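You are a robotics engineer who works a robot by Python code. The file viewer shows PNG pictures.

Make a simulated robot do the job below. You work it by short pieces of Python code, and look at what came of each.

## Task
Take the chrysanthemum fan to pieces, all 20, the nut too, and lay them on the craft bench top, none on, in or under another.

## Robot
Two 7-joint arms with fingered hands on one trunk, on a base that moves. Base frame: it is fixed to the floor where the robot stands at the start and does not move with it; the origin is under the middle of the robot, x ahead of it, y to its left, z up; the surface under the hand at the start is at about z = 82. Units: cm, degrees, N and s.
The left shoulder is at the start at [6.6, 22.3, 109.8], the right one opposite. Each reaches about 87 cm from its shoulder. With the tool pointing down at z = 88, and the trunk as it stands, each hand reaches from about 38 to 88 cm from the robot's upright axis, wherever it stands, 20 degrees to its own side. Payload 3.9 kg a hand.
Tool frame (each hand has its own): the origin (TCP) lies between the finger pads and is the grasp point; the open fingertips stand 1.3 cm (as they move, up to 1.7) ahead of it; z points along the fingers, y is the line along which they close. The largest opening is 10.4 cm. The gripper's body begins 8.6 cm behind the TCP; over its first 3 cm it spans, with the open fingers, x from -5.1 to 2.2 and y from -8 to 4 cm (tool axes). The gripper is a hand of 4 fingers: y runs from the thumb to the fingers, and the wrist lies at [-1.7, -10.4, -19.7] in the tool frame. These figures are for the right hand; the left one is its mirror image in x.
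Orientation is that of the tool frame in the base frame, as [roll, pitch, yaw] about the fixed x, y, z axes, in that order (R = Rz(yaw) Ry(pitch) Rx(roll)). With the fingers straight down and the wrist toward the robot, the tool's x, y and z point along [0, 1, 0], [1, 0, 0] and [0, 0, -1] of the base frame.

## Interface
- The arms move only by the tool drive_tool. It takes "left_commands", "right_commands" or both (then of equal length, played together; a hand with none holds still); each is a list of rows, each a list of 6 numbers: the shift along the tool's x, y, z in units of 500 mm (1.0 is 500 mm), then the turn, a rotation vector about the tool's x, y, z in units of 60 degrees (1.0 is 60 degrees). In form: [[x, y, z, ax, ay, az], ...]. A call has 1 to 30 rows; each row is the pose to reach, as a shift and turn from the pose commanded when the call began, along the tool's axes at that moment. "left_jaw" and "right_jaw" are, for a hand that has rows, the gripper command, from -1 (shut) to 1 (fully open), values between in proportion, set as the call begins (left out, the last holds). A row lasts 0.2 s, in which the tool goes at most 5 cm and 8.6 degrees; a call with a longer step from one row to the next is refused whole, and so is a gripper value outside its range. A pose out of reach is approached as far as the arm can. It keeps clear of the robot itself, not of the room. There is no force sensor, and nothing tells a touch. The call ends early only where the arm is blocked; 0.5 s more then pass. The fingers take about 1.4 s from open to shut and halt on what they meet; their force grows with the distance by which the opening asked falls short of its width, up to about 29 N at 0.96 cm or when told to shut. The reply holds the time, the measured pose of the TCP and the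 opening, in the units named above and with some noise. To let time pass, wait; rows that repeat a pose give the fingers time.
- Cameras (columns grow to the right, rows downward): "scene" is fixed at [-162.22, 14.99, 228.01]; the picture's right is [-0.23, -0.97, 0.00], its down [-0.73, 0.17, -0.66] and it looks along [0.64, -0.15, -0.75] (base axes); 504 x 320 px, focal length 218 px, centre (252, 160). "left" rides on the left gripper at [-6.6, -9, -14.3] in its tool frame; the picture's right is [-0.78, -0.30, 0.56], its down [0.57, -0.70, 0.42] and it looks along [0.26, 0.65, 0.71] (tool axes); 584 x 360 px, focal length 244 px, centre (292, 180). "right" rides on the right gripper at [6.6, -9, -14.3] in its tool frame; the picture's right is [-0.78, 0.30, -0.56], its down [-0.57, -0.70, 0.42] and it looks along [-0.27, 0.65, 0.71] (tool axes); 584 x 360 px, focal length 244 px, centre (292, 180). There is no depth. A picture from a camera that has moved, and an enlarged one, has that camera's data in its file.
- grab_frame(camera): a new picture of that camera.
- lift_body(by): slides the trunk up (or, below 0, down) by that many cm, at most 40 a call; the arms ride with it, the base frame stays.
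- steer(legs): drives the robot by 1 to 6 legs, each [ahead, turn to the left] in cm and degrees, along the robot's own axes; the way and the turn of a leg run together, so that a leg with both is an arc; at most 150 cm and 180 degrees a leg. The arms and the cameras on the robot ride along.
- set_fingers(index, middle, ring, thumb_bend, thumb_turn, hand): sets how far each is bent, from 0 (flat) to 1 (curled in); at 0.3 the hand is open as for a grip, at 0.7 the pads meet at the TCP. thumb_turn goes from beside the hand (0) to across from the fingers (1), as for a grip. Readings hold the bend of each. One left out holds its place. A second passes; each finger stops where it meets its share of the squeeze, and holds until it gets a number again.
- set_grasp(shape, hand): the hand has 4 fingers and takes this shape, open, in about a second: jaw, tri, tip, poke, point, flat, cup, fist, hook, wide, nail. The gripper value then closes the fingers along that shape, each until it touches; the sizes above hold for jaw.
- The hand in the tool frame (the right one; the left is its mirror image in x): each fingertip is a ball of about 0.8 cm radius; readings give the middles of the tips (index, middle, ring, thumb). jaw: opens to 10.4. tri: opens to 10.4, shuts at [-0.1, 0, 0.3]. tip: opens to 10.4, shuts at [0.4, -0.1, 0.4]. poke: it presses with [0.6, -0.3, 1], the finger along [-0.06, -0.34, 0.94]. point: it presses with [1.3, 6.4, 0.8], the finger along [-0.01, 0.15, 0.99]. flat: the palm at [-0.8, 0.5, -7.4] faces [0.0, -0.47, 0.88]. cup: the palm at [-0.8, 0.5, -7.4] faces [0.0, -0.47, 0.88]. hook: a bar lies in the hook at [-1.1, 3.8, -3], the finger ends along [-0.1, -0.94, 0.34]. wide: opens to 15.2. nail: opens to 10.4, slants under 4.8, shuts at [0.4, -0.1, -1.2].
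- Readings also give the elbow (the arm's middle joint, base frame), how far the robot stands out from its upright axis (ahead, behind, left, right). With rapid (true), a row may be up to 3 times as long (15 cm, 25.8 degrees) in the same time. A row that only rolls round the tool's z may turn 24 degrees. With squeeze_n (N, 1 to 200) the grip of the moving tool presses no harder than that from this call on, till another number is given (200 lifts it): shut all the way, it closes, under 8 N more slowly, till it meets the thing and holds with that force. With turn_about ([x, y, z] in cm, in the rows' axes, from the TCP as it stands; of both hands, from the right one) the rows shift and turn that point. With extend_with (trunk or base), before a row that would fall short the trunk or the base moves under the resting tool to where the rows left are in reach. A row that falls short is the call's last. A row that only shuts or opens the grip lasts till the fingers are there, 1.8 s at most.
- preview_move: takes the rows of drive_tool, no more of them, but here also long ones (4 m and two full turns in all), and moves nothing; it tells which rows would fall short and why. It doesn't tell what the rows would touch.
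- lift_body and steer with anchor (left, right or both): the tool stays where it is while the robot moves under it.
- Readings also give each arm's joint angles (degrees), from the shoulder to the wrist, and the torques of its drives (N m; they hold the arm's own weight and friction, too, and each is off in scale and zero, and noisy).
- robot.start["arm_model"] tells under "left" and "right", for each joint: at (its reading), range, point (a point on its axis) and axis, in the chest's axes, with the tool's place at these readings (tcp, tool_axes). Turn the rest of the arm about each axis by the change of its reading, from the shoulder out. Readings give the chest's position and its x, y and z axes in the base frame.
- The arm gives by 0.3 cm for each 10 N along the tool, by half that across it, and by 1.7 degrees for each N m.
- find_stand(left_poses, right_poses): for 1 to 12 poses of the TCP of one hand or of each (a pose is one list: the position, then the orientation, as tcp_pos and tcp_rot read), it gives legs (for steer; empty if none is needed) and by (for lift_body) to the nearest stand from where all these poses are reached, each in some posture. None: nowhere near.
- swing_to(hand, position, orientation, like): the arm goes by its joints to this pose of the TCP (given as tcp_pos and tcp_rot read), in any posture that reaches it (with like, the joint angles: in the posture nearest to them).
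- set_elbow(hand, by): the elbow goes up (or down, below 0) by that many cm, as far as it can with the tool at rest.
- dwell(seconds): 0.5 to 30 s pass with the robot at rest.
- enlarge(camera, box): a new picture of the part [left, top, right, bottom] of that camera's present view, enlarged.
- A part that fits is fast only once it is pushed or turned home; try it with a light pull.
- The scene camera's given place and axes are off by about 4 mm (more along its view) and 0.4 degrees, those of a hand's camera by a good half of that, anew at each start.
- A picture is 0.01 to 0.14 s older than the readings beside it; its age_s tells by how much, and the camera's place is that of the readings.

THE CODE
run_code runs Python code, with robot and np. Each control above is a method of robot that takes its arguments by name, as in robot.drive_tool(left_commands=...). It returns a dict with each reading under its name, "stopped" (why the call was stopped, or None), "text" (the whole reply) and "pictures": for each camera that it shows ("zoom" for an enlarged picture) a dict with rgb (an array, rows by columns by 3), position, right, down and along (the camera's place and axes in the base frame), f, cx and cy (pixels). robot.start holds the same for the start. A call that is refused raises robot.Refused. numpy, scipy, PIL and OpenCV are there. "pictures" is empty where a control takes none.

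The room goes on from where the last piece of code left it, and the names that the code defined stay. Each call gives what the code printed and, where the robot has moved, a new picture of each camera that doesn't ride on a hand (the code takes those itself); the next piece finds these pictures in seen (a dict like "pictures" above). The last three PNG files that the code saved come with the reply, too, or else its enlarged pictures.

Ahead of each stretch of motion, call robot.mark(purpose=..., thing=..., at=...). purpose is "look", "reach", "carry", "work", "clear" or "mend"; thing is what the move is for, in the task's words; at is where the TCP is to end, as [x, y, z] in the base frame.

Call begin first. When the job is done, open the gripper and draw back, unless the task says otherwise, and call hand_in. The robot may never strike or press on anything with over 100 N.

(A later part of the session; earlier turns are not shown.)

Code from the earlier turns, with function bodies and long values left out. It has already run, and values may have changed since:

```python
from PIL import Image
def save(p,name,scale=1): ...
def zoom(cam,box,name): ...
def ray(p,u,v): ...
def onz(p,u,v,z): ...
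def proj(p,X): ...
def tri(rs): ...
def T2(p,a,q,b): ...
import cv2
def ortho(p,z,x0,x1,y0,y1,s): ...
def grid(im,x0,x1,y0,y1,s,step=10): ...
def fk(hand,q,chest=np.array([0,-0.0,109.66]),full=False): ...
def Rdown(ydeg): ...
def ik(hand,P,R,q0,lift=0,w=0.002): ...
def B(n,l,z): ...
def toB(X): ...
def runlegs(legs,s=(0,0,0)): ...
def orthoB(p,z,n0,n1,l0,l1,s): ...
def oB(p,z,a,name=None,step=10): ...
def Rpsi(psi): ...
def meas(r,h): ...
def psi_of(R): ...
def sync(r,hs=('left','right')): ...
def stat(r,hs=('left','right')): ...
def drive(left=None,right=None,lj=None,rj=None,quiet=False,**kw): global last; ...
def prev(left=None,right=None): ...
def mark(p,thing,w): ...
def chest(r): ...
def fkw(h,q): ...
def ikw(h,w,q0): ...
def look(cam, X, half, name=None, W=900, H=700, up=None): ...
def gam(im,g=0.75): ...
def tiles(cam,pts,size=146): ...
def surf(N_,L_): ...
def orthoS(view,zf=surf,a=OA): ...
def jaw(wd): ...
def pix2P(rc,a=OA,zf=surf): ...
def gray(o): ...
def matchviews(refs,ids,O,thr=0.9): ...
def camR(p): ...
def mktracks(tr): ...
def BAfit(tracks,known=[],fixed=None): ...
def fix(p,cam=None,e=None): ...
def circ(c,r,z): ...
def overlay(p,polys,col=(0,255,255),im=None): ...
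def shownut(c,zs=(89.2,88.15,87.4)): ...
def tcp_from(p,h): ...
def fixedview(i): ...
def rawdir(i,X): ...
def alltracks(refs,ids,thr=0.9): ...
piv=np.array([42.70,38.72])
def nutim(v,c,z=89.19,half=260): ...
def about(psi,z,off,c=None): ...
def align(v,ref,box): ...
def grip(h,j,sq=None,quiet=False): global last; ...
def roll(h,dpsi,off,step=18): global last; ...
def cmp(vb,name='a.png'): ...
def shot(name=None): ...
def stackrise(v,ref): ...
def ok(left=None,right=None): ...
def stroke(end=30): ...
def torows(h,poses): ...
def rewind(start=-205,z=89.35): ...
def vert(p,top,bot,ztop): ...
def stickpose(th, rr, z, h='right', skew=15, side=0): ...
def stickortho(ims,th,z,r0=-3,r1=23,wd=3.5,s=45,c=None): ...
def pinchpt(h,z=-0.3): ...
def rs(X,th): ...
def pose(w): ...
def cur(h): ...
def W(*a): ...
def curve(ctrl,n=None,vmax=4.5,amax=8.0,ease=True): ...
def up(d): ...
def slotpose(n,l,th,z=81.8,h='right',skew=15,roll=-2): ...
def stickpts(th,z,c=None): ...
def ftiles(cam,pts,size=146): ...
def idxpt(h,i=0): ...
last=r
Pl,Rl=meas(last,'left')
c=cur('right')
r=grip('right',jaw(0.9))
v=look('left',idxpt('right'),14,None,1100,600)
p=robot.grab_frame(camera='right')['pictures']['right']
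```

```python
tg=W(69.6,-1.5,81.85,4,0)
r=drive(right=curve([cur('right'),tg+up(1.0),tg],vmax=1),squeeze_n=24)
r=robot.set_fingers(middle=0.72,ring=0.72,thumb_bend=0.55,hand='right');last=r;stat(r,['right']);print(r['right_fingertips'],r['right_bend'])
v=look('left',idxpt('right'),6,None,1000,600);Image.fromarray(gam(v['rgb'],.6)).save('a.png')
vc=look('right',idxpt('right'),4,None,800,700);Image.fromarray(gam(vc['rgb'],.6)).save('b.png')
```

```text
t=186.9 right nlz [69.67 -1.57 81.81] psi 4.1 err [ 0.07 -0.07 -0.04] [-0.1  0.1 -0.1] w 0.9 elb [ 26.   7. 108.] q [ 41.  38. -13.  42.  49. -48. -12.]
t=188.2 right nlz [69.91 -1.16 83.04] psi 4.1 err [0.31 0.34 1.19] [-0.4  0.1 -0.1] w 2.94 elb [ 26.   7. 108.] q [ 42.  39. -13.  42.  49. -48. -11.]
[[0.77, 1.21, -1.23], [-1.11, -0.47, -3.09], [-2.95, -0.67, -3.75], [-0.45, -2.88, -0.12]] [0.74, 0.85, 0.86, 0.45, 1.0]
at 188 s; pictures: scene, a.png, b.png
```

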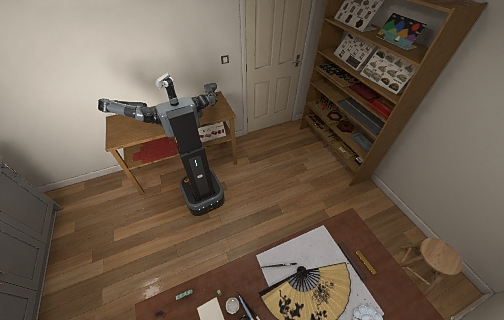

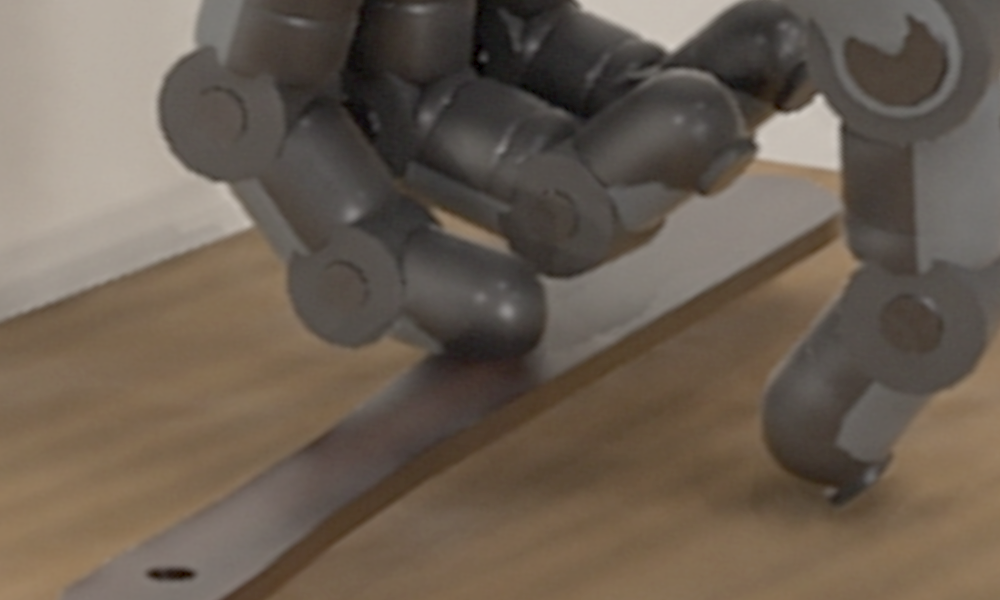

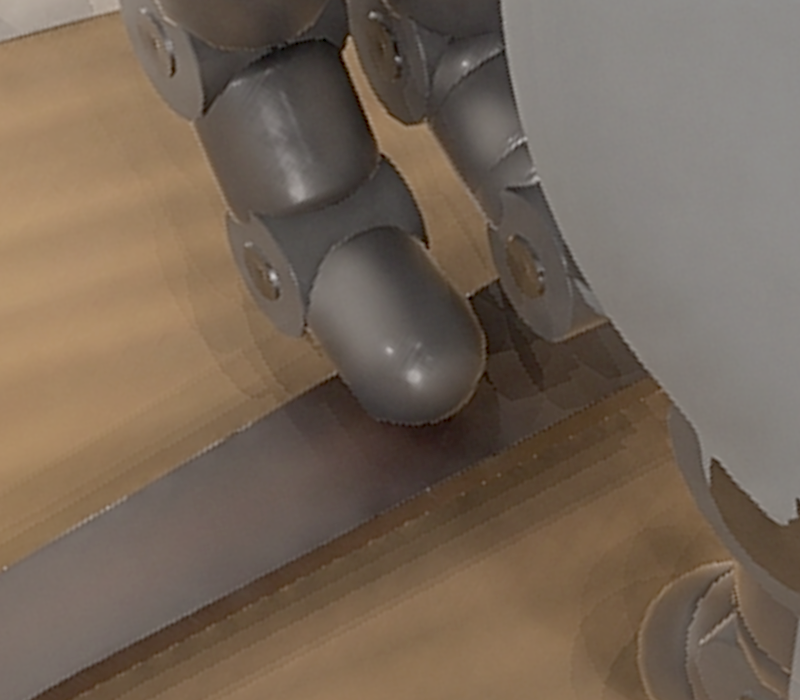

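```python
r=drive(right=[tg+up(0.8),tg+up(1.6)]);print(r['right_fingertips'],r['right_bend'])
P_,R_=meas(last,'right');Xh=P_+R_@np.array([11.3,1.0,-0.7])
v=look('left',Xh,2.5,None,600,600);vc=look('right',Xh,2.5,None,600,600)
Image.fromarray(gam(np.hstack([v['rgb'],vc['rgb']]),.5)).save('a.png')
v2_=look('left',idxpt('right'),5,None,1000,600);Image.fromarray(gam(v2_['rgb'],.6)).save('b.png')
```

```text
t=189.1 right nlz [69.58 -1.52 83.32] psi 3.8 err [-0.02 -0.02 -0.13] [-0.1  0.1  0.2] w 3.21 elb [ 26.   6. 108.] q [ 41.  39. -13.  45.  48. -50. -10.]
[[0.86, 1.13, -1.12], [-1.07, -0.56, -1.98], [-2.95, -0.66, -2.62], [-0.48, -3.28, -0.06]] [0.74, 0.81, 0.81, 0.4, 1.0]
at 190 s; pictures: scene, a.png, b.png
```

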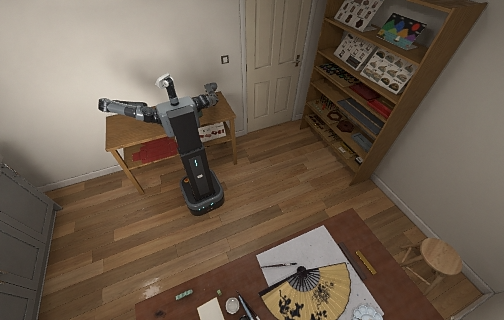

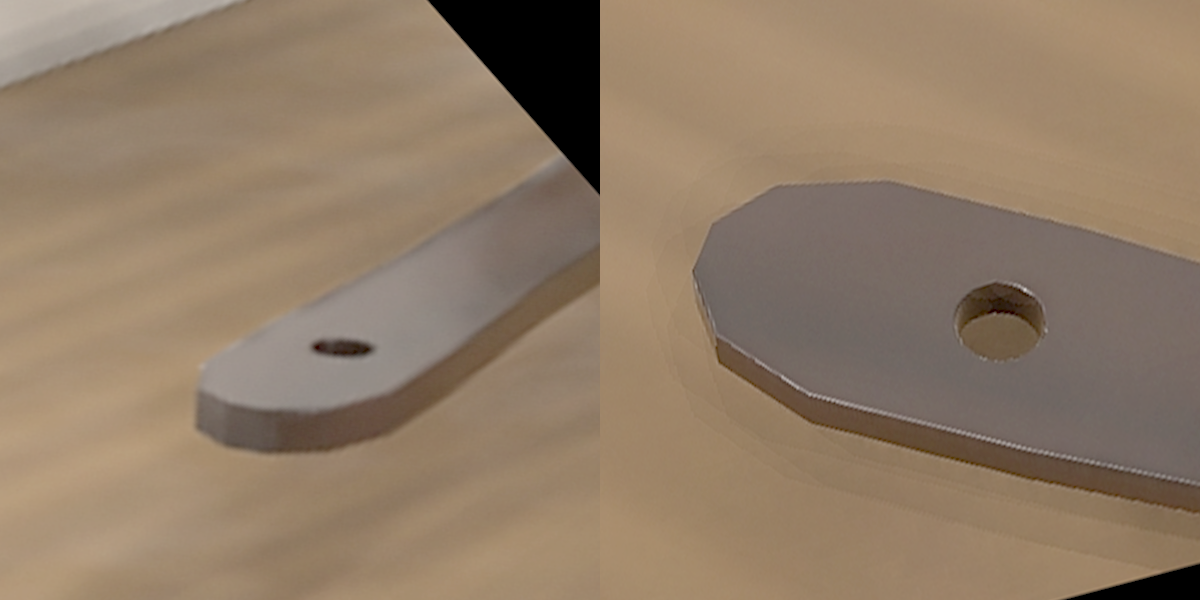

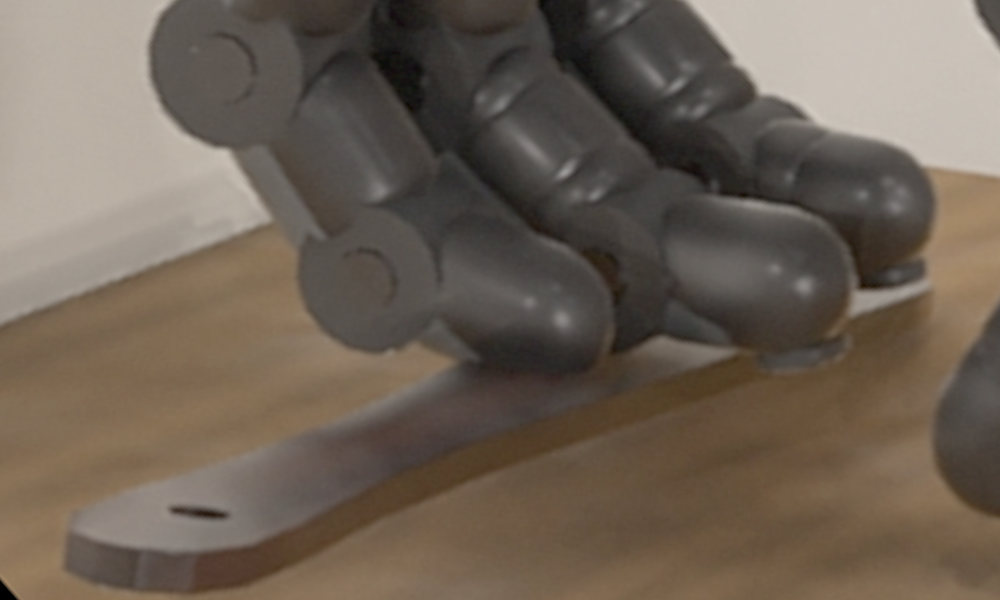

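```python
v2_=look('left',idxpt('right'),12,None,1100,600);Image.fromarray(gam(v2_['rgb'],.6)).save('b.png')
p=robot.grab_frame(camera='right')['pictures']['right'];Image.fromarray(cv2.resize(gam(p['rgb'],.55),None,fx=2,fy=2,interpolation=cv2.INTER_CUBIC)).save('r.png')
v3_=look('left',idxpt('right'),4,None,1000,600);Image.fromarray(gam(v3_['rgb'],.6)).save('a.png')
print(toB(tcp_from(p,'right')[0]))
```

```text
[69.6  -1.55 83.46]
at 191 s; pictures: b.png, r.png, a.png
```

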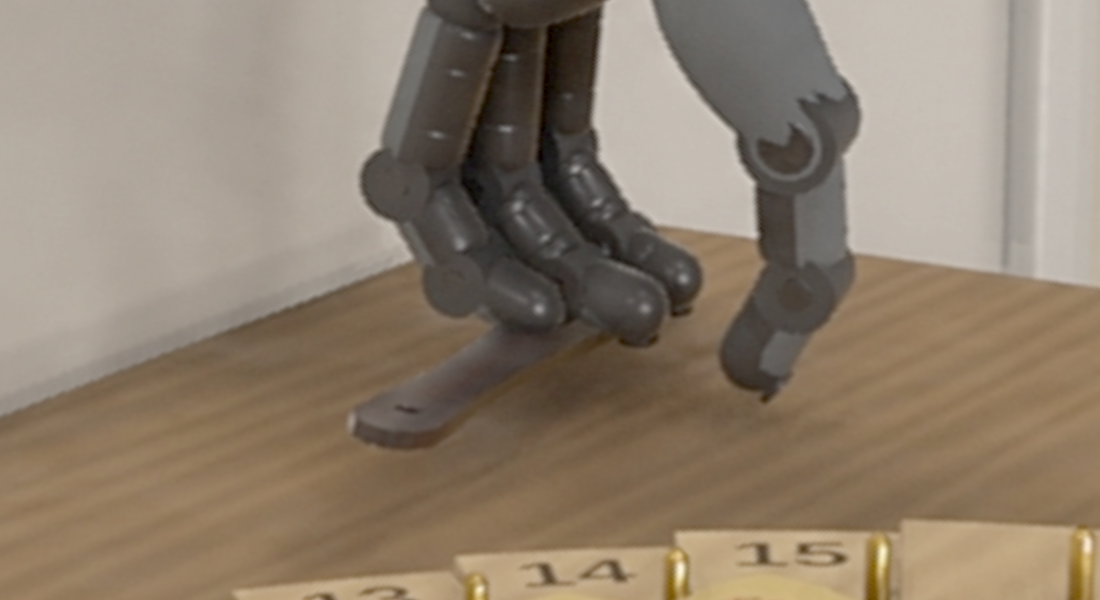

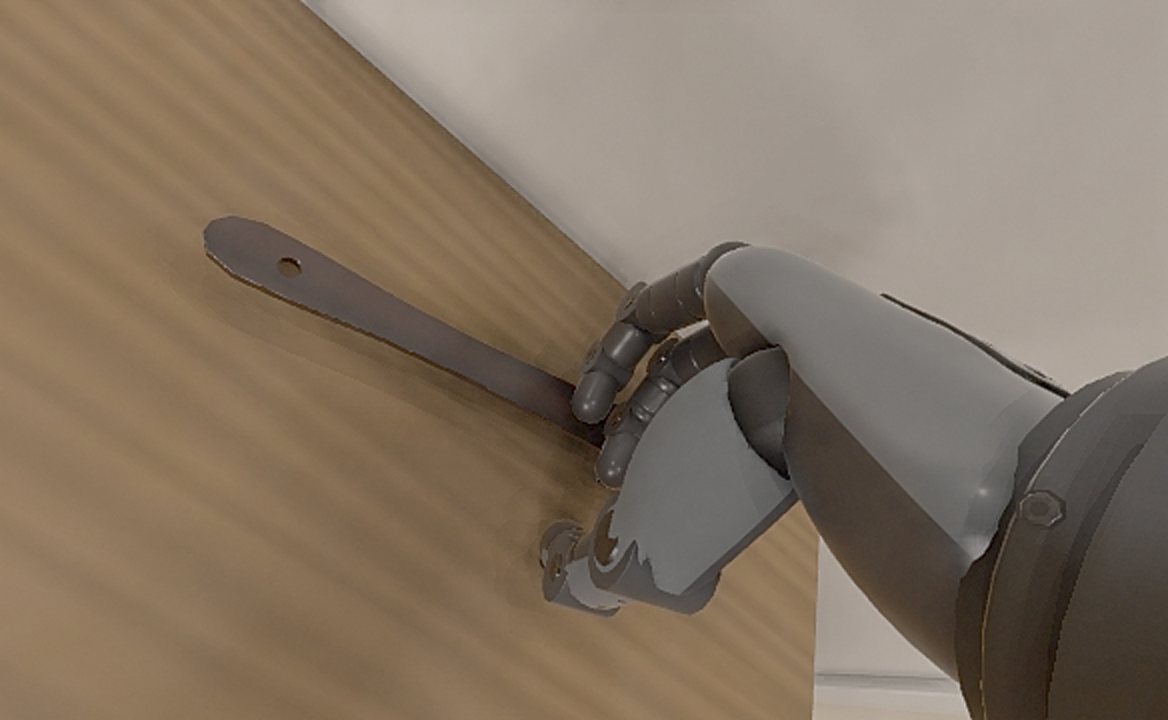

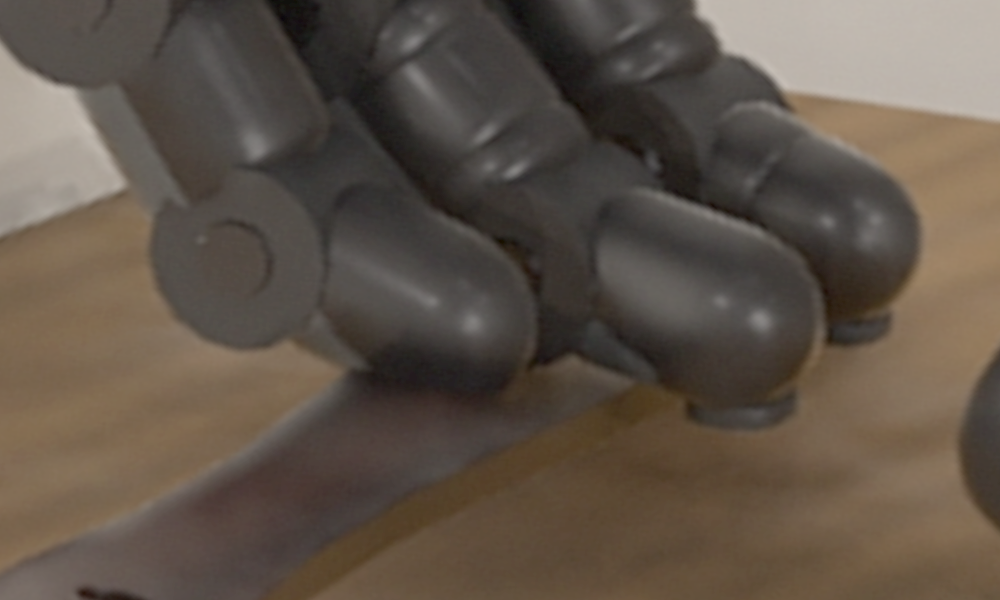

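```python
mark('mend','the top guard',[32.6,23,82])
r=drive(right=[cur('right')+up(0.8)],rj=jaw(1.5),squeeze_n=200)
tg=W(32.6,23,83.0,5,0)
w=curve([cur('right'),W(66,-3,92,4),W(38,-3,92,4),W(32.6,23,94,5),tg+up(1.5)],vmax=4.5)
print(min(toB(np.array([pose(x)[0]]))[0][2] for x in w[4:-2]),[x[:3].round(0).tolist() for x in w])
print(ok(right=w+[W(32.6,23,81.85,5),W(33.5,11,81.85,5)]))
P_,R_=meas(last,'right');print(last['right_fingertips'])
p=robot.grab_frame(camera='right')['pictures']['right'];Image.fromarray(cv2.resize(gam(p['rgb'],.55),None,fx=2,fy=2,interpolation=cv2.INTER_CUBIC)).save('r.png')
```

```text
t=191.3 right nlz [69.63 -1.5  84.17] psi 3.9 err [ 0.03 -0.   -0.08] [-0.1  0.1  0.1] w 2.66 elb [ 25.   6. 108.] q [ 40.  40. -13.  46.  48. -51.  -9.]
89.30339115370074 [[68.0, -2.0, 86.0], [64.0, -2.0, 88.0], [60.0, -1.0, 89.0], [56.0, -0.0, 90.0], [52.0, 1.0, 91.0], [48.0, 3.0, 91.0], [45.0, 6.0, 92.0], [41.0, 9.0, 92.0], [38.0, 12.0, 91.0], [36.0, 16.0, 91.0], [34.0, 19.0, 89.0], [33.0, 22.0, 87.0], [33.0, 23.0, 84.0]]
right hand would fall short: row 13, 14, 15 (row 13: joint 1, 2 at its end (1 is at the shoulder); short by 0.8 cm and 0.0 degrees; another posture of the arm reaches the last pose; with extend_with the robot looks for a place from which the rows are in reach)
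right fingertips at the last pose, as now bent (base frame): [[32.1, 18.0, 83.1], [30.9, 15.7, 86.4], [31.0, 13.8, 87.3], [28.4, 16.2, 83.2]]
False
[[0.85, 1.36, -1.19], [-1.06, -0.23, -4.41], [-3.02, -0.64, -5.38], [0.18, -2.83, -1.28]]
at 191 s; pictures: scene, r.png
```

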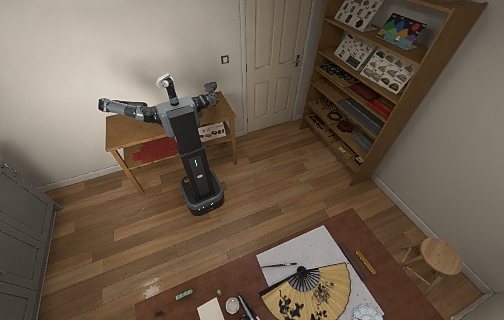

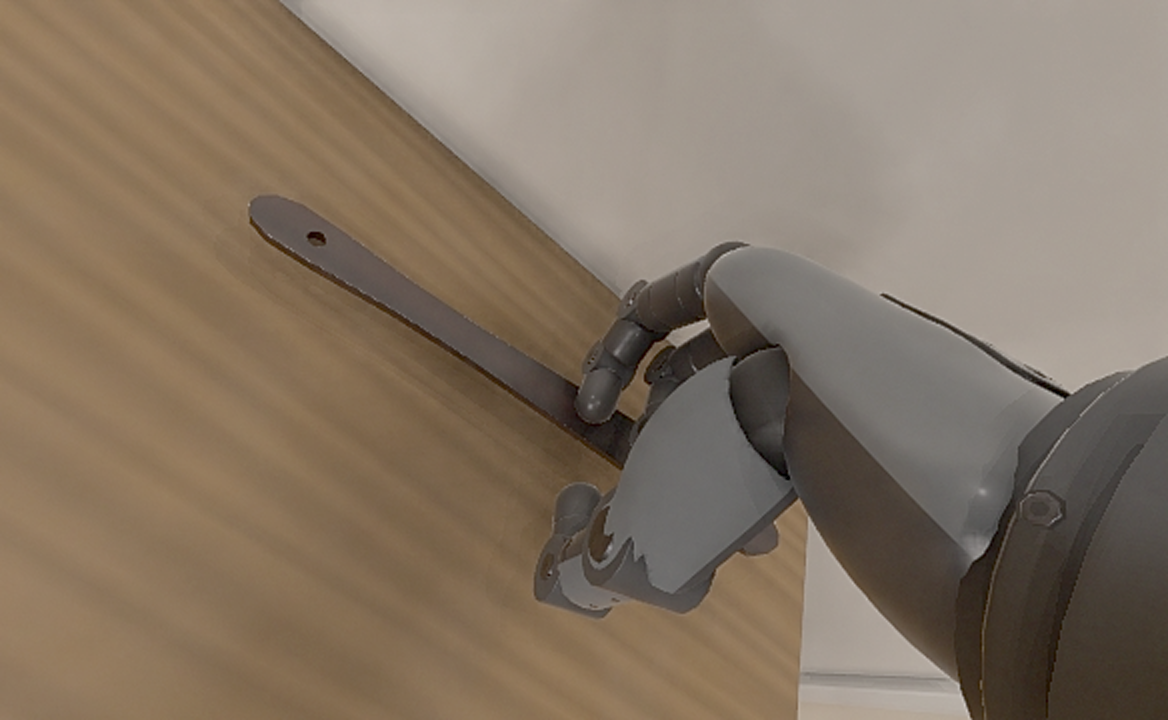

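```python
pR=fix(robot.grab_frame(camera='right')['pictures']['right'],'right');P_,R_=meas(last,'right')
Xh=onz(pR,317/2,238/2,P_[2]+0.8);ht=R_.T@(Xh-P_);print('hole in tool',ht)
for l_ in (18,14,10,6):
    tg=W(32.3,l_,81.85,-4,0)
    w=curve([cur('right'),W(66,-3,92,4),W(38,-3,92,0),tg+up(11),tg+up(1.5)],vmax=4.5)
    print(l_,ok(right=w+[tg,tg+[1,-11,0,0,0,0]]))
for l_ in (29,25,21):
  for ps in (-90,-70):
    tl=W(34,l_,83.3,ps,20)
    w=curve([cur('left'),tl+up(9),tl+up(1)],vmax=4.5);print('left',l_,ps,ok(left=w+[tl]))
print(toB(pose(tl)[1].T))
```

```text
hole in tool [11.32  0.58 -0.78]
right hand would fall short: row 14, 15 (row 14: joint 1, 2 at its end (1 is at the shoulder); short by 1.6 cm and 0.0 degrees; another posture of the arm reaches the last pose; with extend_with the robot looks for a place from which the rows are in reach)
right fingertips at the last pose, as now bent (base frame): [[33.4, 14.0, 82.8], [31.3, 11.7, 86.5], [31.1, 9.8, 87.3], [29.7, 12.8, 83.2]]
18 False
14 True
10 True
6 True
left 29 -90 True
left 29 -70 True
left 25 -90 True
left 25 -70 True
left 21 -90 True
left 21 -70 True
[[ 0.94  0.34  0.  ]
 [ 0.32 -0.88 -0.34]
 [-0.12  0.32 -0.94]]
at 192 s; pictures: scene
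```

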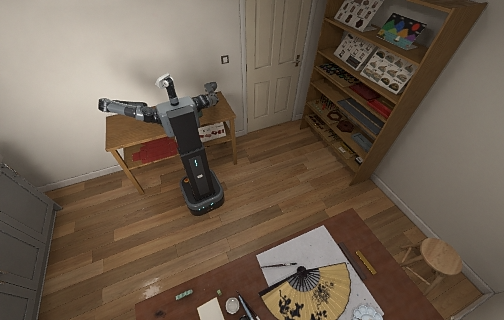

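```python
tg=W(32.3,13,81.9,0,0)
w=curve([cur('right'),W(66,-3,92,4),W(38,-3,92,0),tg+up(11),tg+up(1.0)],vmax=4.5)+[tg]
assert ok(right=w+[tg+[1,-11,0,0,0,0]])
mark('mend','the top guard',tg)
r=drive(right=w);print(r['right_fingertips'])
r=robot.set_grasp(shape='poke',hand='left');last=r;print(r['left_fingertips'],r['left_bend'])
pR=fix(robot.grab_frame(camera='right')['pictures']['right'],'right');P_,R_=meas(last,'right')
Image.fromarray(cv2.resize(gam(pR['rgb'],.6),None,fx=2,fy=2,interpolation=cv2.INTER_CUBIC)).save('r.png')
hole=toB(P_+R_@ht)[:2];print(hole)
Image.fromarray(stickortho(ftiles('right',stickpts(-90,82.5,hole)),-90,82.6,c=hole)).save('b.png')
save(robot.grab_frame(camera='left')['pictures']['left'],'l.png',2)
```

```text
t=196.7 right nlz [32.1  13.07 81.93] psi 0.1 err [-0.2   0.07  0.03] [ 0.1 -0.1 -0.1] w 1.59 elb [-13.  16.  98.] q [-38.   8.  -4. 138.   5. -64.   4.]
[[0.84, 1.37, -1.2], [-1.08, -0.31, -4.58], [-3.02, -0.64, -5.38], [-0.03, -1.6, -1.35]]
[[-0.76, 0.71, 0.45], [1.17, -0.34, -3.98], [3.03, -0.7, -4.77], [-1.47, 0.04, -3.48]] [0.66, 0.9, 0.91, 1.0, 0.9]
[32.69 24.39]
at 198 s; pictures: scene, r.png, b.png, l.png
```

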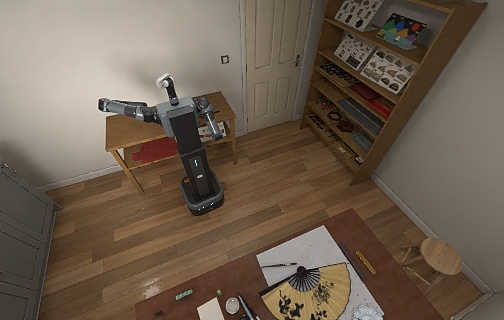

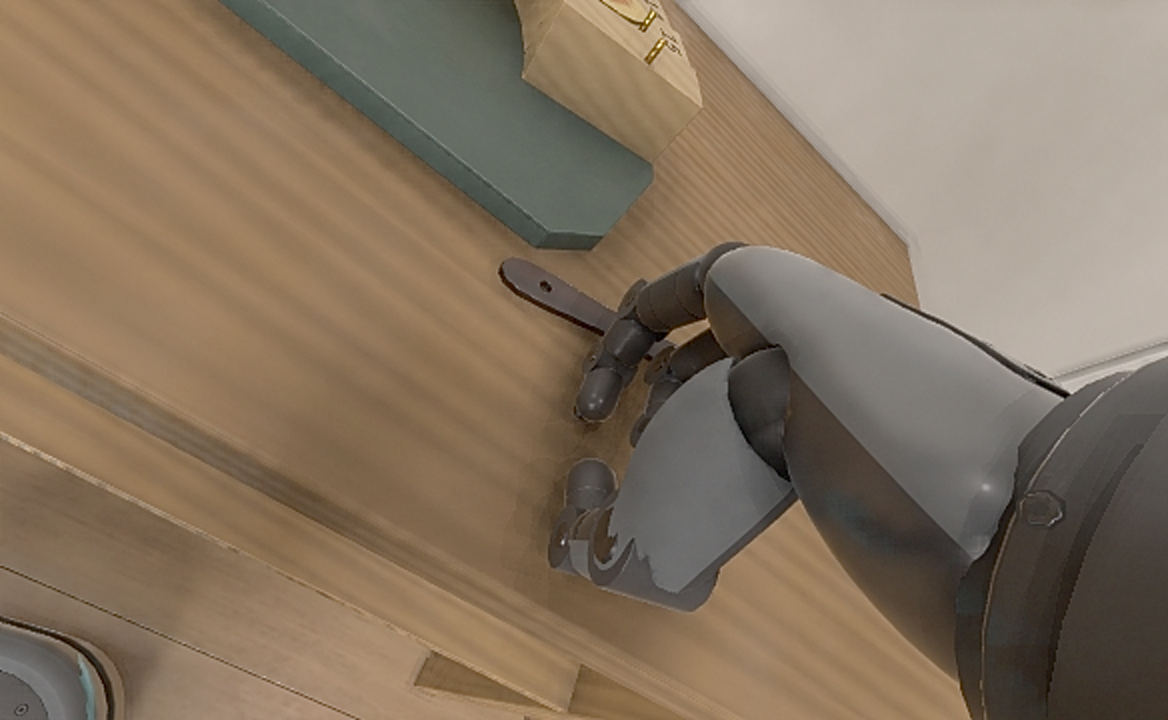

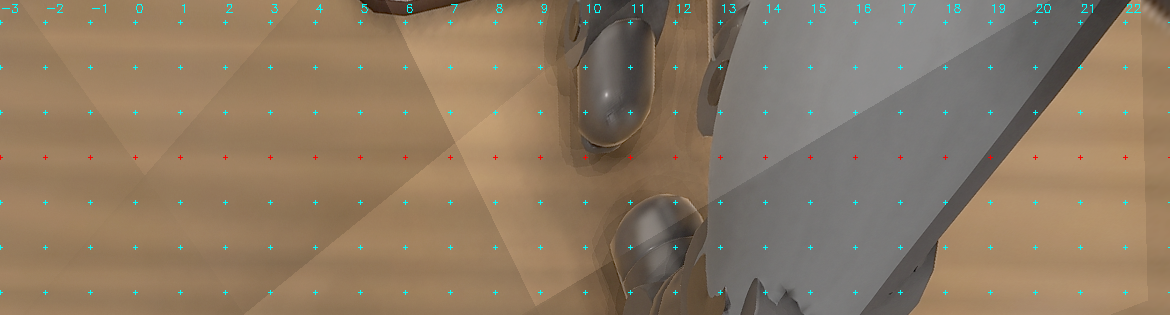

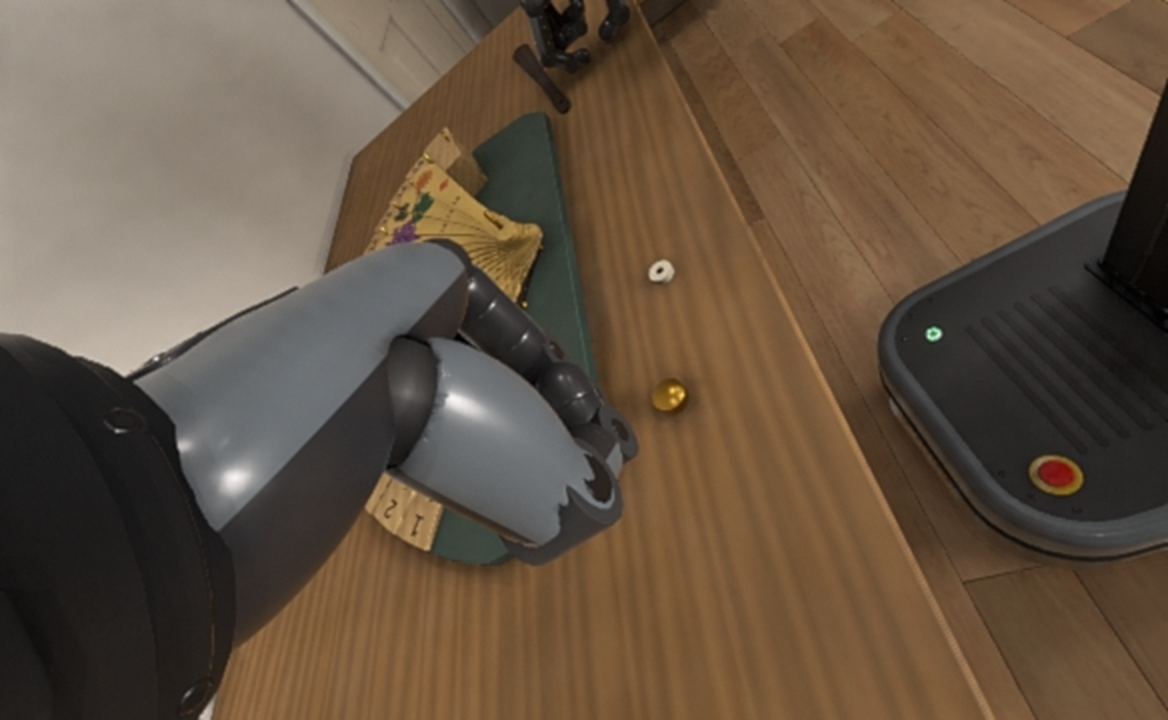

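```python
mark('reach','stick 15',stickpose(-59.5,11.3,86.7,skew=18))
pre=W(stickpose(-59.5,11.3,91,skew=18),-5)
w=curve([cur('right'),W(33,13,91,2),W(42,22,94,8),pre],vmax=4)
assert ok(right=w)
r=drive(right=w,rj=jaw(2.5),squeeze_n=200)
a=(25,62,-18,30,20)
ims=ftiles('left',np.array([B(n,l,82) for n in (30,46) for l in (-10,22)]),100)
def orthoM(ims,z,a):
    out=None
    for p in ims:
        o=orthoB(p,z,*a)
        if out is None: out=o
        else:
            m=cv2.erode((o.sum(2)>0).astype(np.uint8),np.ones((7,7)))>0;out[m]=o[m]
    return grid(gam(out,.7),*a,step=5)
Image.fromarray(orthoM(ims,82.3,a)).save('a.png')
Image.fromarray(stickortho(ftiles('right',stickpts(-59.5,87.15)),-59.5,87.2)).save('b.png')
```

```text
t=200.6 right nlz [48.77 28.63 90.98] psi 12.6 err [ 0.09  0.05 -0.02] [ 0.2   0.01 -0.1 ] w 2.6 elb [ 8. 14. 94.] q [  2.  14. -19. 123.   3. -80.  18.]
at 201 s; pictures: scene, a.png, b.png
```

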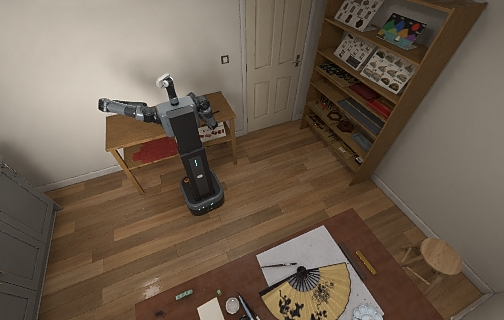

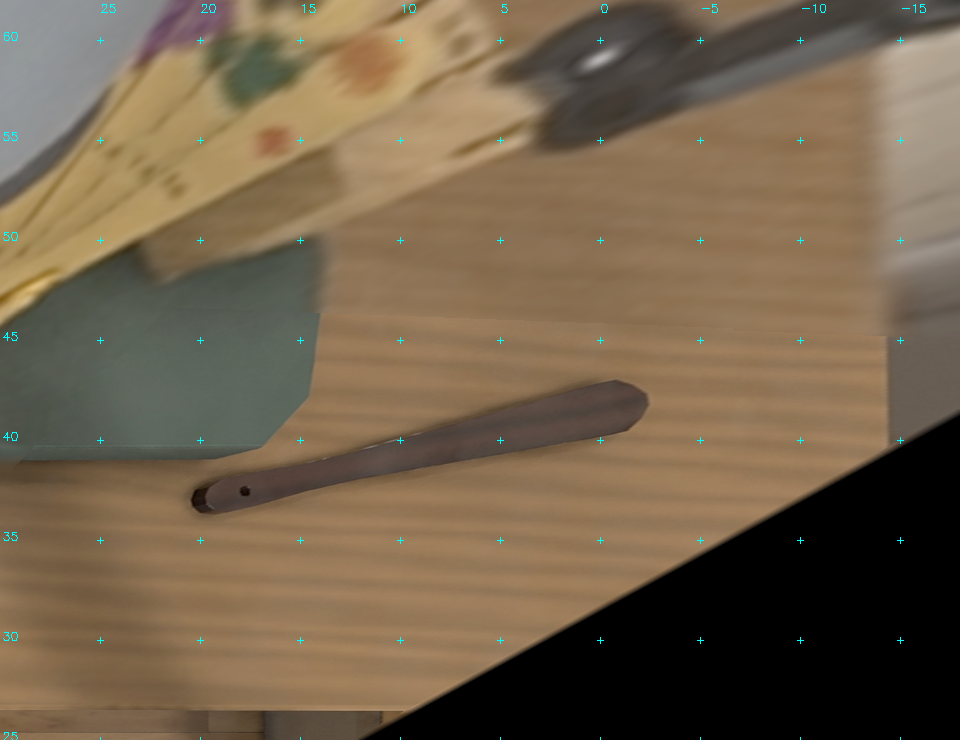

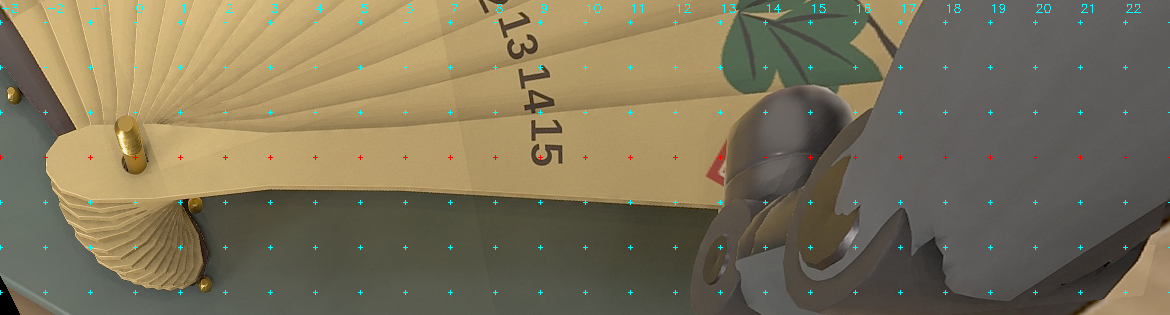

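```python
def ztop(k): return 83.88+0.234*(k-1) if k>=1 else 83.64
def thk(k): return (8-k)*8.5
k=15
tg=W(stickpose(thk(k),11.2,ztop(k-1)-0.5,skew=18,side=0.05),-5)
r=drive(right=curve([cur('right'),tg+up(0.5)],vmax=1.5)+[tg]);print(r['right_fingertips'])
v0=look('left',pinchpt('right'),3.2,None,900,420)
r=grip('right',jaw(0.9),8)
v=look('left',pinchpt('right'),3.2,None,900,420);Image.fromarray(gam(np.vstack([v0['rgb'],v['rgb']]))).save('a.png')
vc=look('right',pinchpt('right'),3,'b.png',800,600)
```

```text
t=201.8 right nlz [48.51 28.73 86.5 ] psi 12.6 err [-0.16  0.05  0.08] [ 0.2   0.11 -0.09] w 2.6 elb [ 6. 14. 94.] q [ -2.  14. -20. 119.   1. -72.  18.]
[[0.88, 1.93, -1.11], [-1.08, -0.31, -4.58], [-3.02, -0.64, -5.38], [0.01, -2.05, -1.26]]
t=203.1 right nlz [48.49 28.73 86.49] psi 12.5 err [-0.18  0.04  0.07] [ 0.2  0.  -0. ] w 1.71 elb [ 6. 14. 94.] q [ -2.  14. -20. 119.   1. -72.  18.]
  tips [[0.83, 1.4, -1.19], [-1.04, -0.31, -5.16], [-3.02, -0.74, -5.86], [0.06, -1.69, -1.41]] [0.73, 0.96, 0.99, 0.5, 1.0]
at 203 s; pictures: scene, a.png, b.png
```

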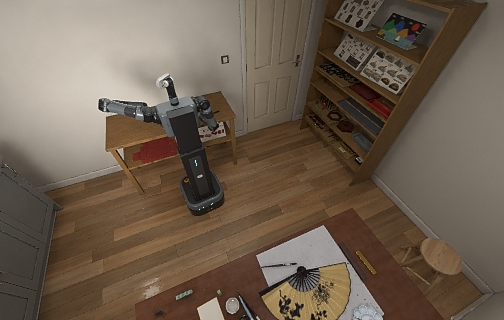

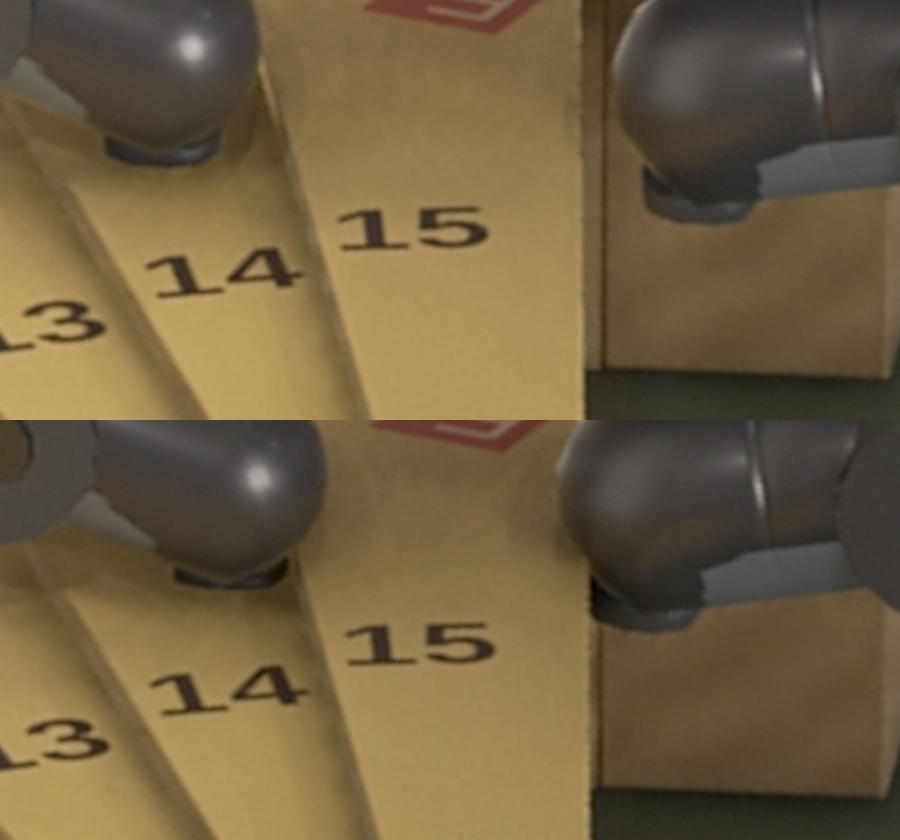

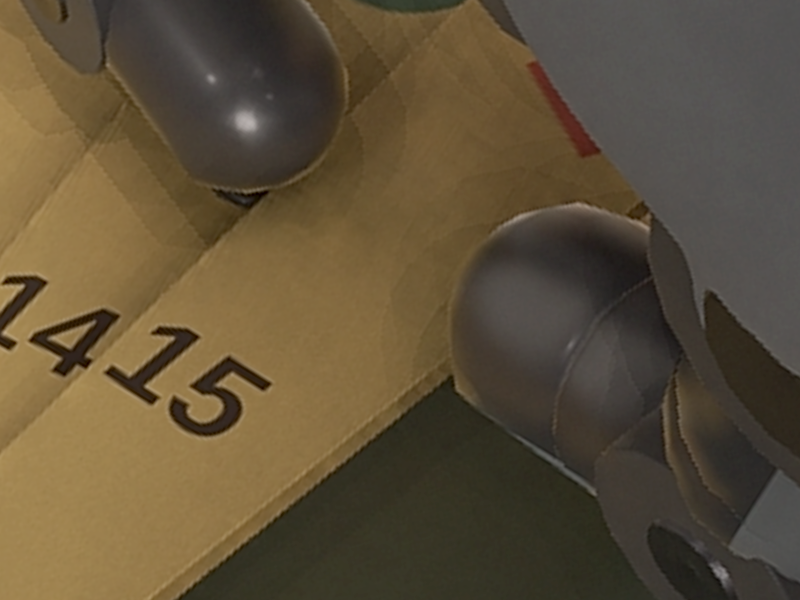

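```python
v=look('left',pinchpt('right'),2.5,None,900,500);vc=look('right',pinchpt('right'),2.5,None,900,500)
Image.fromarray(gam(np.vstack([v['rgb'],vc['rgb']]))).save('a.png')
```

```text
at 203 s; pictures: a.png
```

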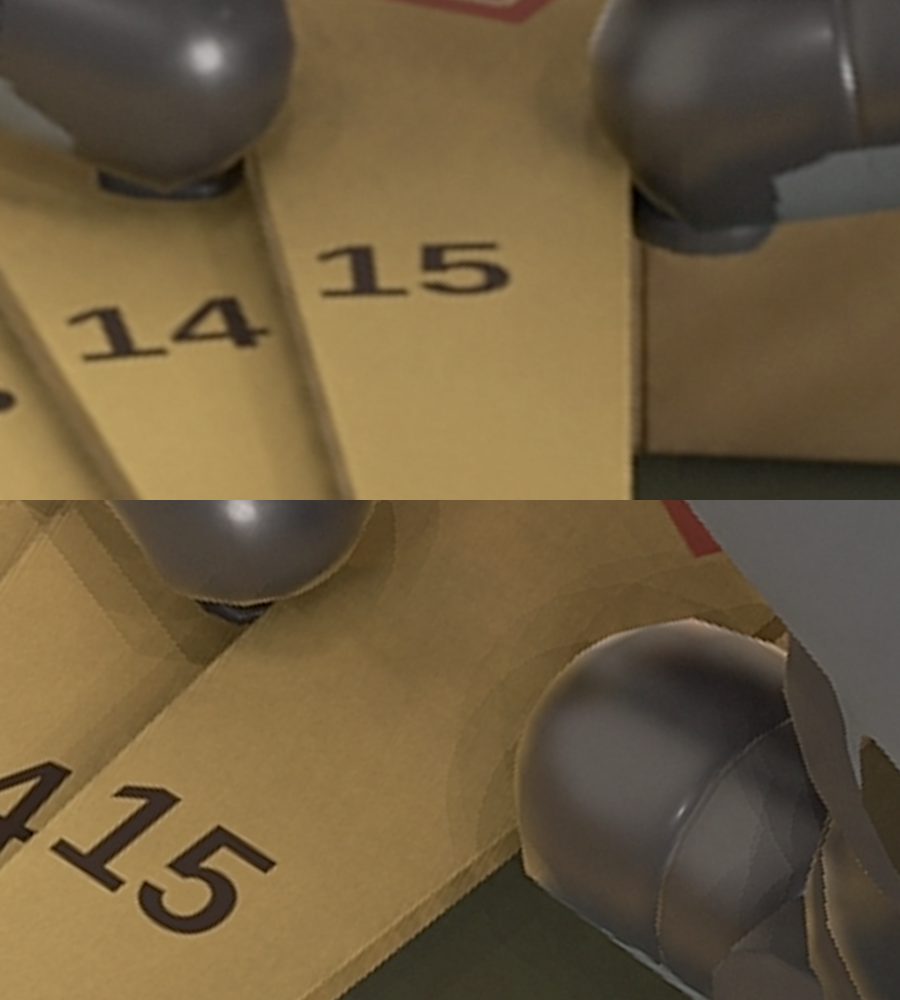

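```python
mark('carry','stick 15',[70.5,0,81.8])
c=cur('right');r=drive(right=[c+up(d) for d in (0.4,1.0)]);print(r['right_fingertips'])
v=look('left',pinchpt('right'),3,None,900,500);vc=look('right',pinchpt('right'),3,None,900,500)
Image.fromarray(gam(np.vstack([v['rgb'],vc['rgb']]))).save('a.png')
vp=look('right',B(*piv,88),3,'b.png',700,500)
```

```text
t=204.0 right nlz [48.56 28.64 87.65] psi 12.5 err [-0.11 -0.04  0.23] [ 0.2  0.  -0. ] w 1.27 elb [ 7. 14. 94.] q [ -1.  14. -20. 120.   1. -74.  18.]
[[0.77, 1.19, -1.23], [-1.11, -0.33, -5.19], [-3.09, -0.58, -5.97], [0.05, -1.56, -1.35]]
at 204 s; pictures: scene, a.png, b.png
```

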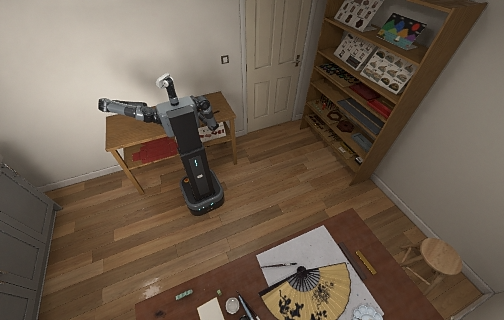

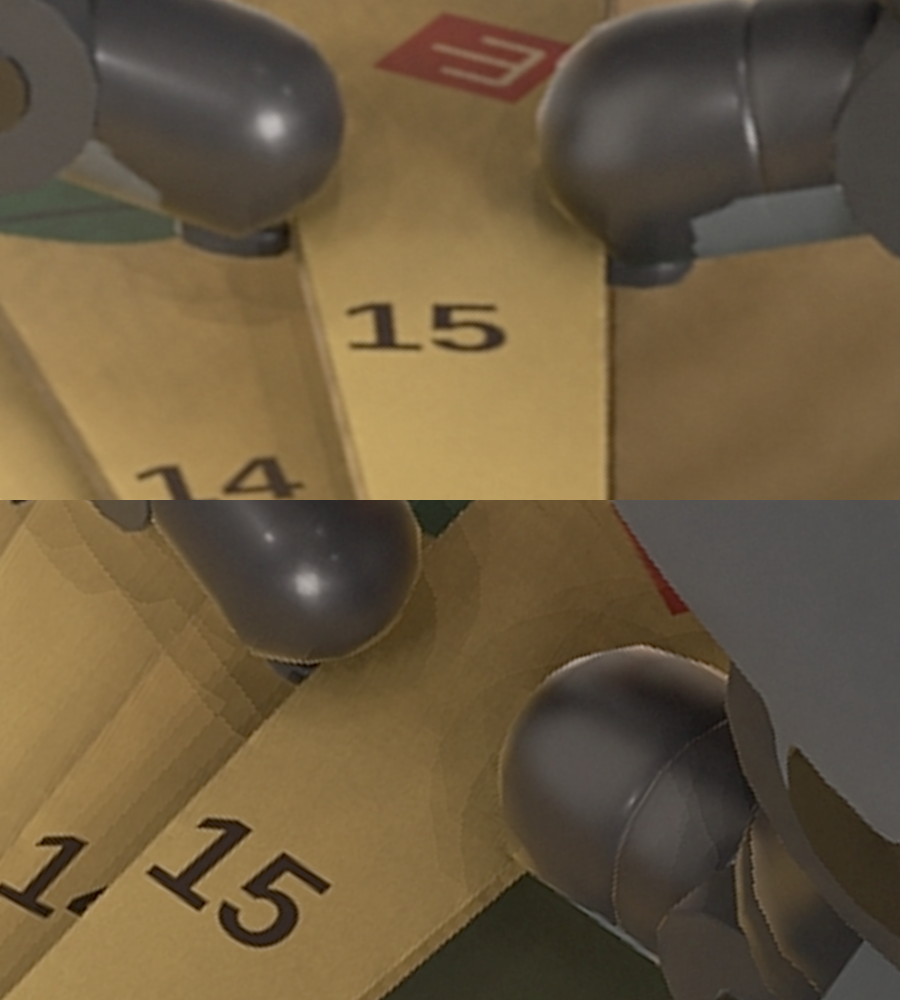

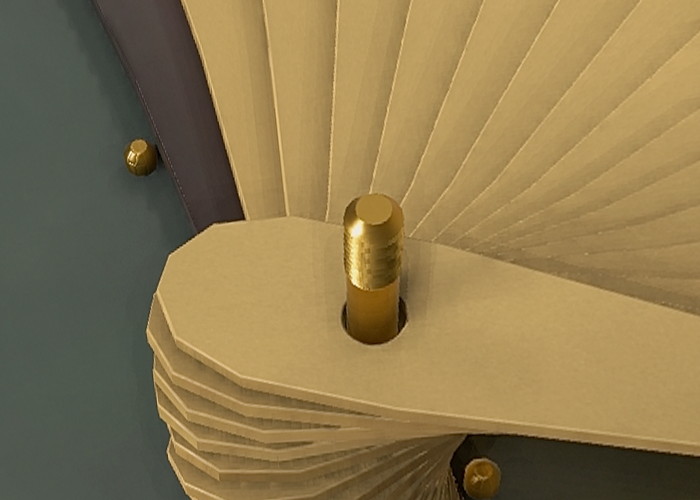

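```python
c=cur('right');r=drive(right=[c+up(d) for d in (0.6,1.3,2.0)]);print(r['right_fingertips'])
v=look('left',pinchpt('right'),3,None,900,500);vp=look('right',B(*piv,88),3,None,900,500)
Image.fromarray(gam(np.vstack([v['rgb'],vp['rgb']]))).save('a.png')
v=look('left',B(45.5,34,88.5),7,'b.png',900,700)
```

```text
t=204.9 right nlz [48.55 28.7  89.37] psi 12.5 err [-0.12  0.01 -0.05] [ 0.2  0.  -0. ] w 1.21 elb [ 7. 14. 94.] q [  1.  14. -19. 122.   2. -77.  18.]
[[0.82, 1.38, -1.25], [-1.11, -0.33, -5.19], [-3.09, -0.58, -5.97], [0.11, -1.48, -1.28]]
at 205 s; pictures: scene, a.png, b.png
```

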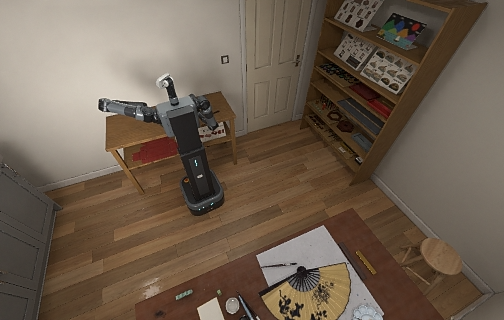

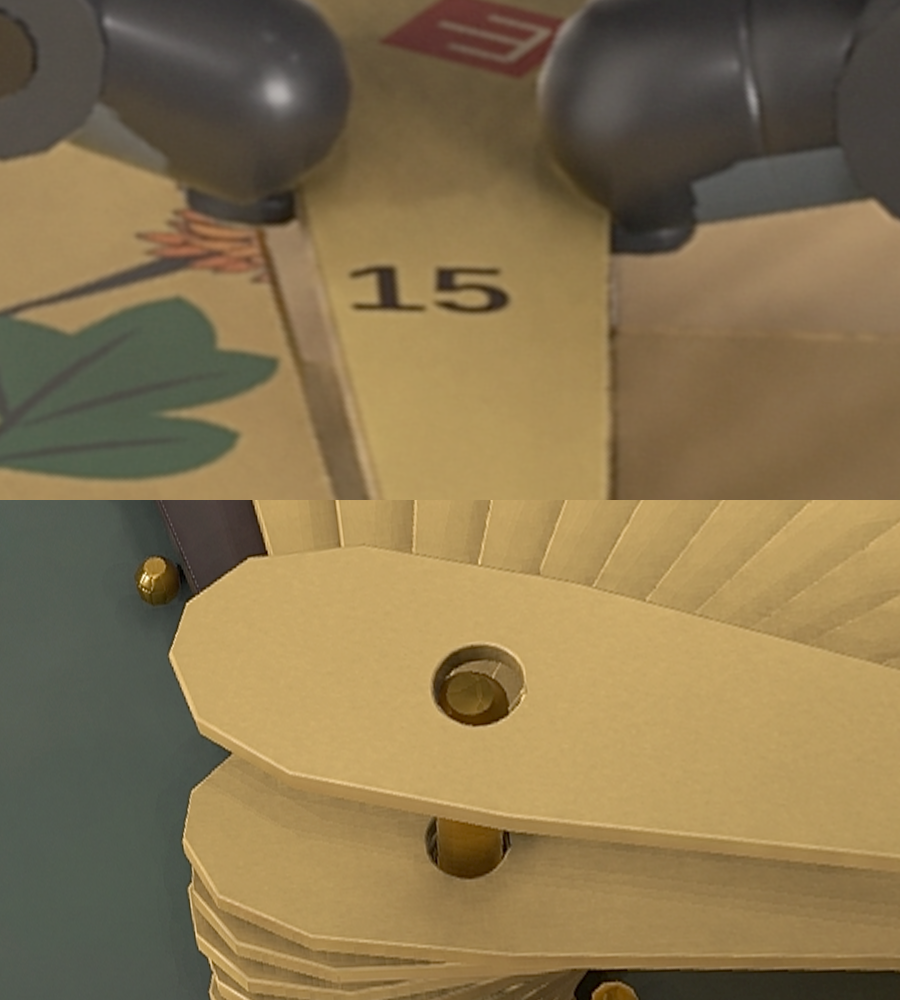

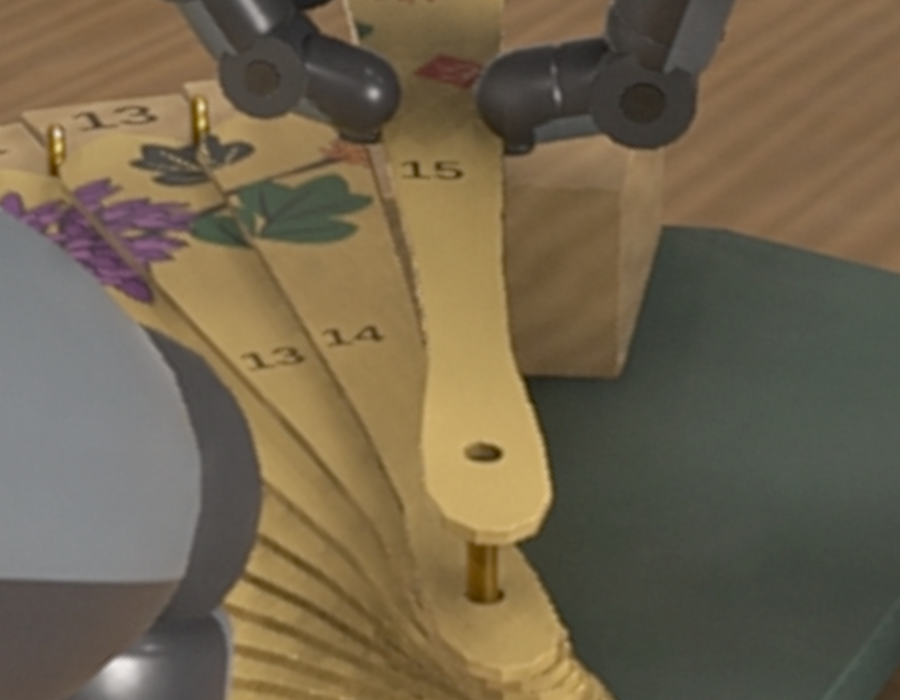

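```python
s=slotpose(70.5,0,-78,skew=18,roll=-1.5,z=81.85)
c=cur('right')
w=curve([c,c+up(3.0),W((c+s)[:2]/2,92.5,(c+s)[3:]/2),s+up(9),s+up(0.8)],vmax=4)+[s]
print([x[:3].round(1).tolist() for x in w])
assert ok(right=w)
r=drive(right=w);print(r['right_fingertips'])
v0=look('right',pinchpt('right'),3.5,None,600,500)
mark('clear','stick 15',s+up(6))
r=grip('right',jaw(2.6))
vc=look('right',pinchpt('right'),3.5,None,600,500)
Image.fromarray(gam(np.hstack([v0['rgb'],vc['rgb']]),.6)).save('a.png')
def slothole(n,l,th,rr=11.2): return np.array([n,l])-rr*np.array([np.cos(np.radians(th)),np.sin(np.radians(th))])
hole=slothole(70.5,0,-78)
Image.fromarray(stickortho(ftiles('right',stickpts(-78,82.3,hole)),-78,82.25,c=hole)).save('b.png')
```

```text
[[49.5, 27.6, 90.6], [51.6, 24.8, 91.3], [53.8, 21.8, 91.6], [56.1, 18.9, 91.6], [58.3, 15.9, 91.4], [60.5, 13.0, 91.1], [62.7, 10.1, 90.6], [64.8, 7.2, 89.9], [67.0, 4.4, 88.8], [68.9, 1.8, 87.2], [70.4, -0.2, 84.4], [70.6, -0.5, 82.6], [70.6, -0.5, 81.8]]
t=208.0 right nlz [70.46 -0.49 81.94] psi -6.1 err [-0.14 -0.02  0.09] [-0.1 -0.   0.1] w 1.12 elb [ 26.  10. 106.] q [ 40.  29.   1.  43.  26. -48.   0.]
[[0.83, 1.2, -1.26], [-1.14, -0.29, -5.5], [-2.95, -0.49, -6.21], [0.0, -1.56, -1.32]]
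t=209.2 right nlz [70.42 -0.48 81.77] psi -6.0 err [-0.18 -0.02 -0.08] [-0.1  -0.2  -0.01] w 2.64 elb [ 26.  10. 106.] q [ 40.  29.   0.  43.  26. -48.   0.]
  tips [[0.9, 1.94, -1.12], [-1.08, -0.32, -4.64], [-3.01, -0.72, -5.39], [-0.02, -2.33, -1.29]] [0.71, 0.93, 0.95, 0.5, 1.0]
at 209 s; pictures: scene, a.png, b.png
```

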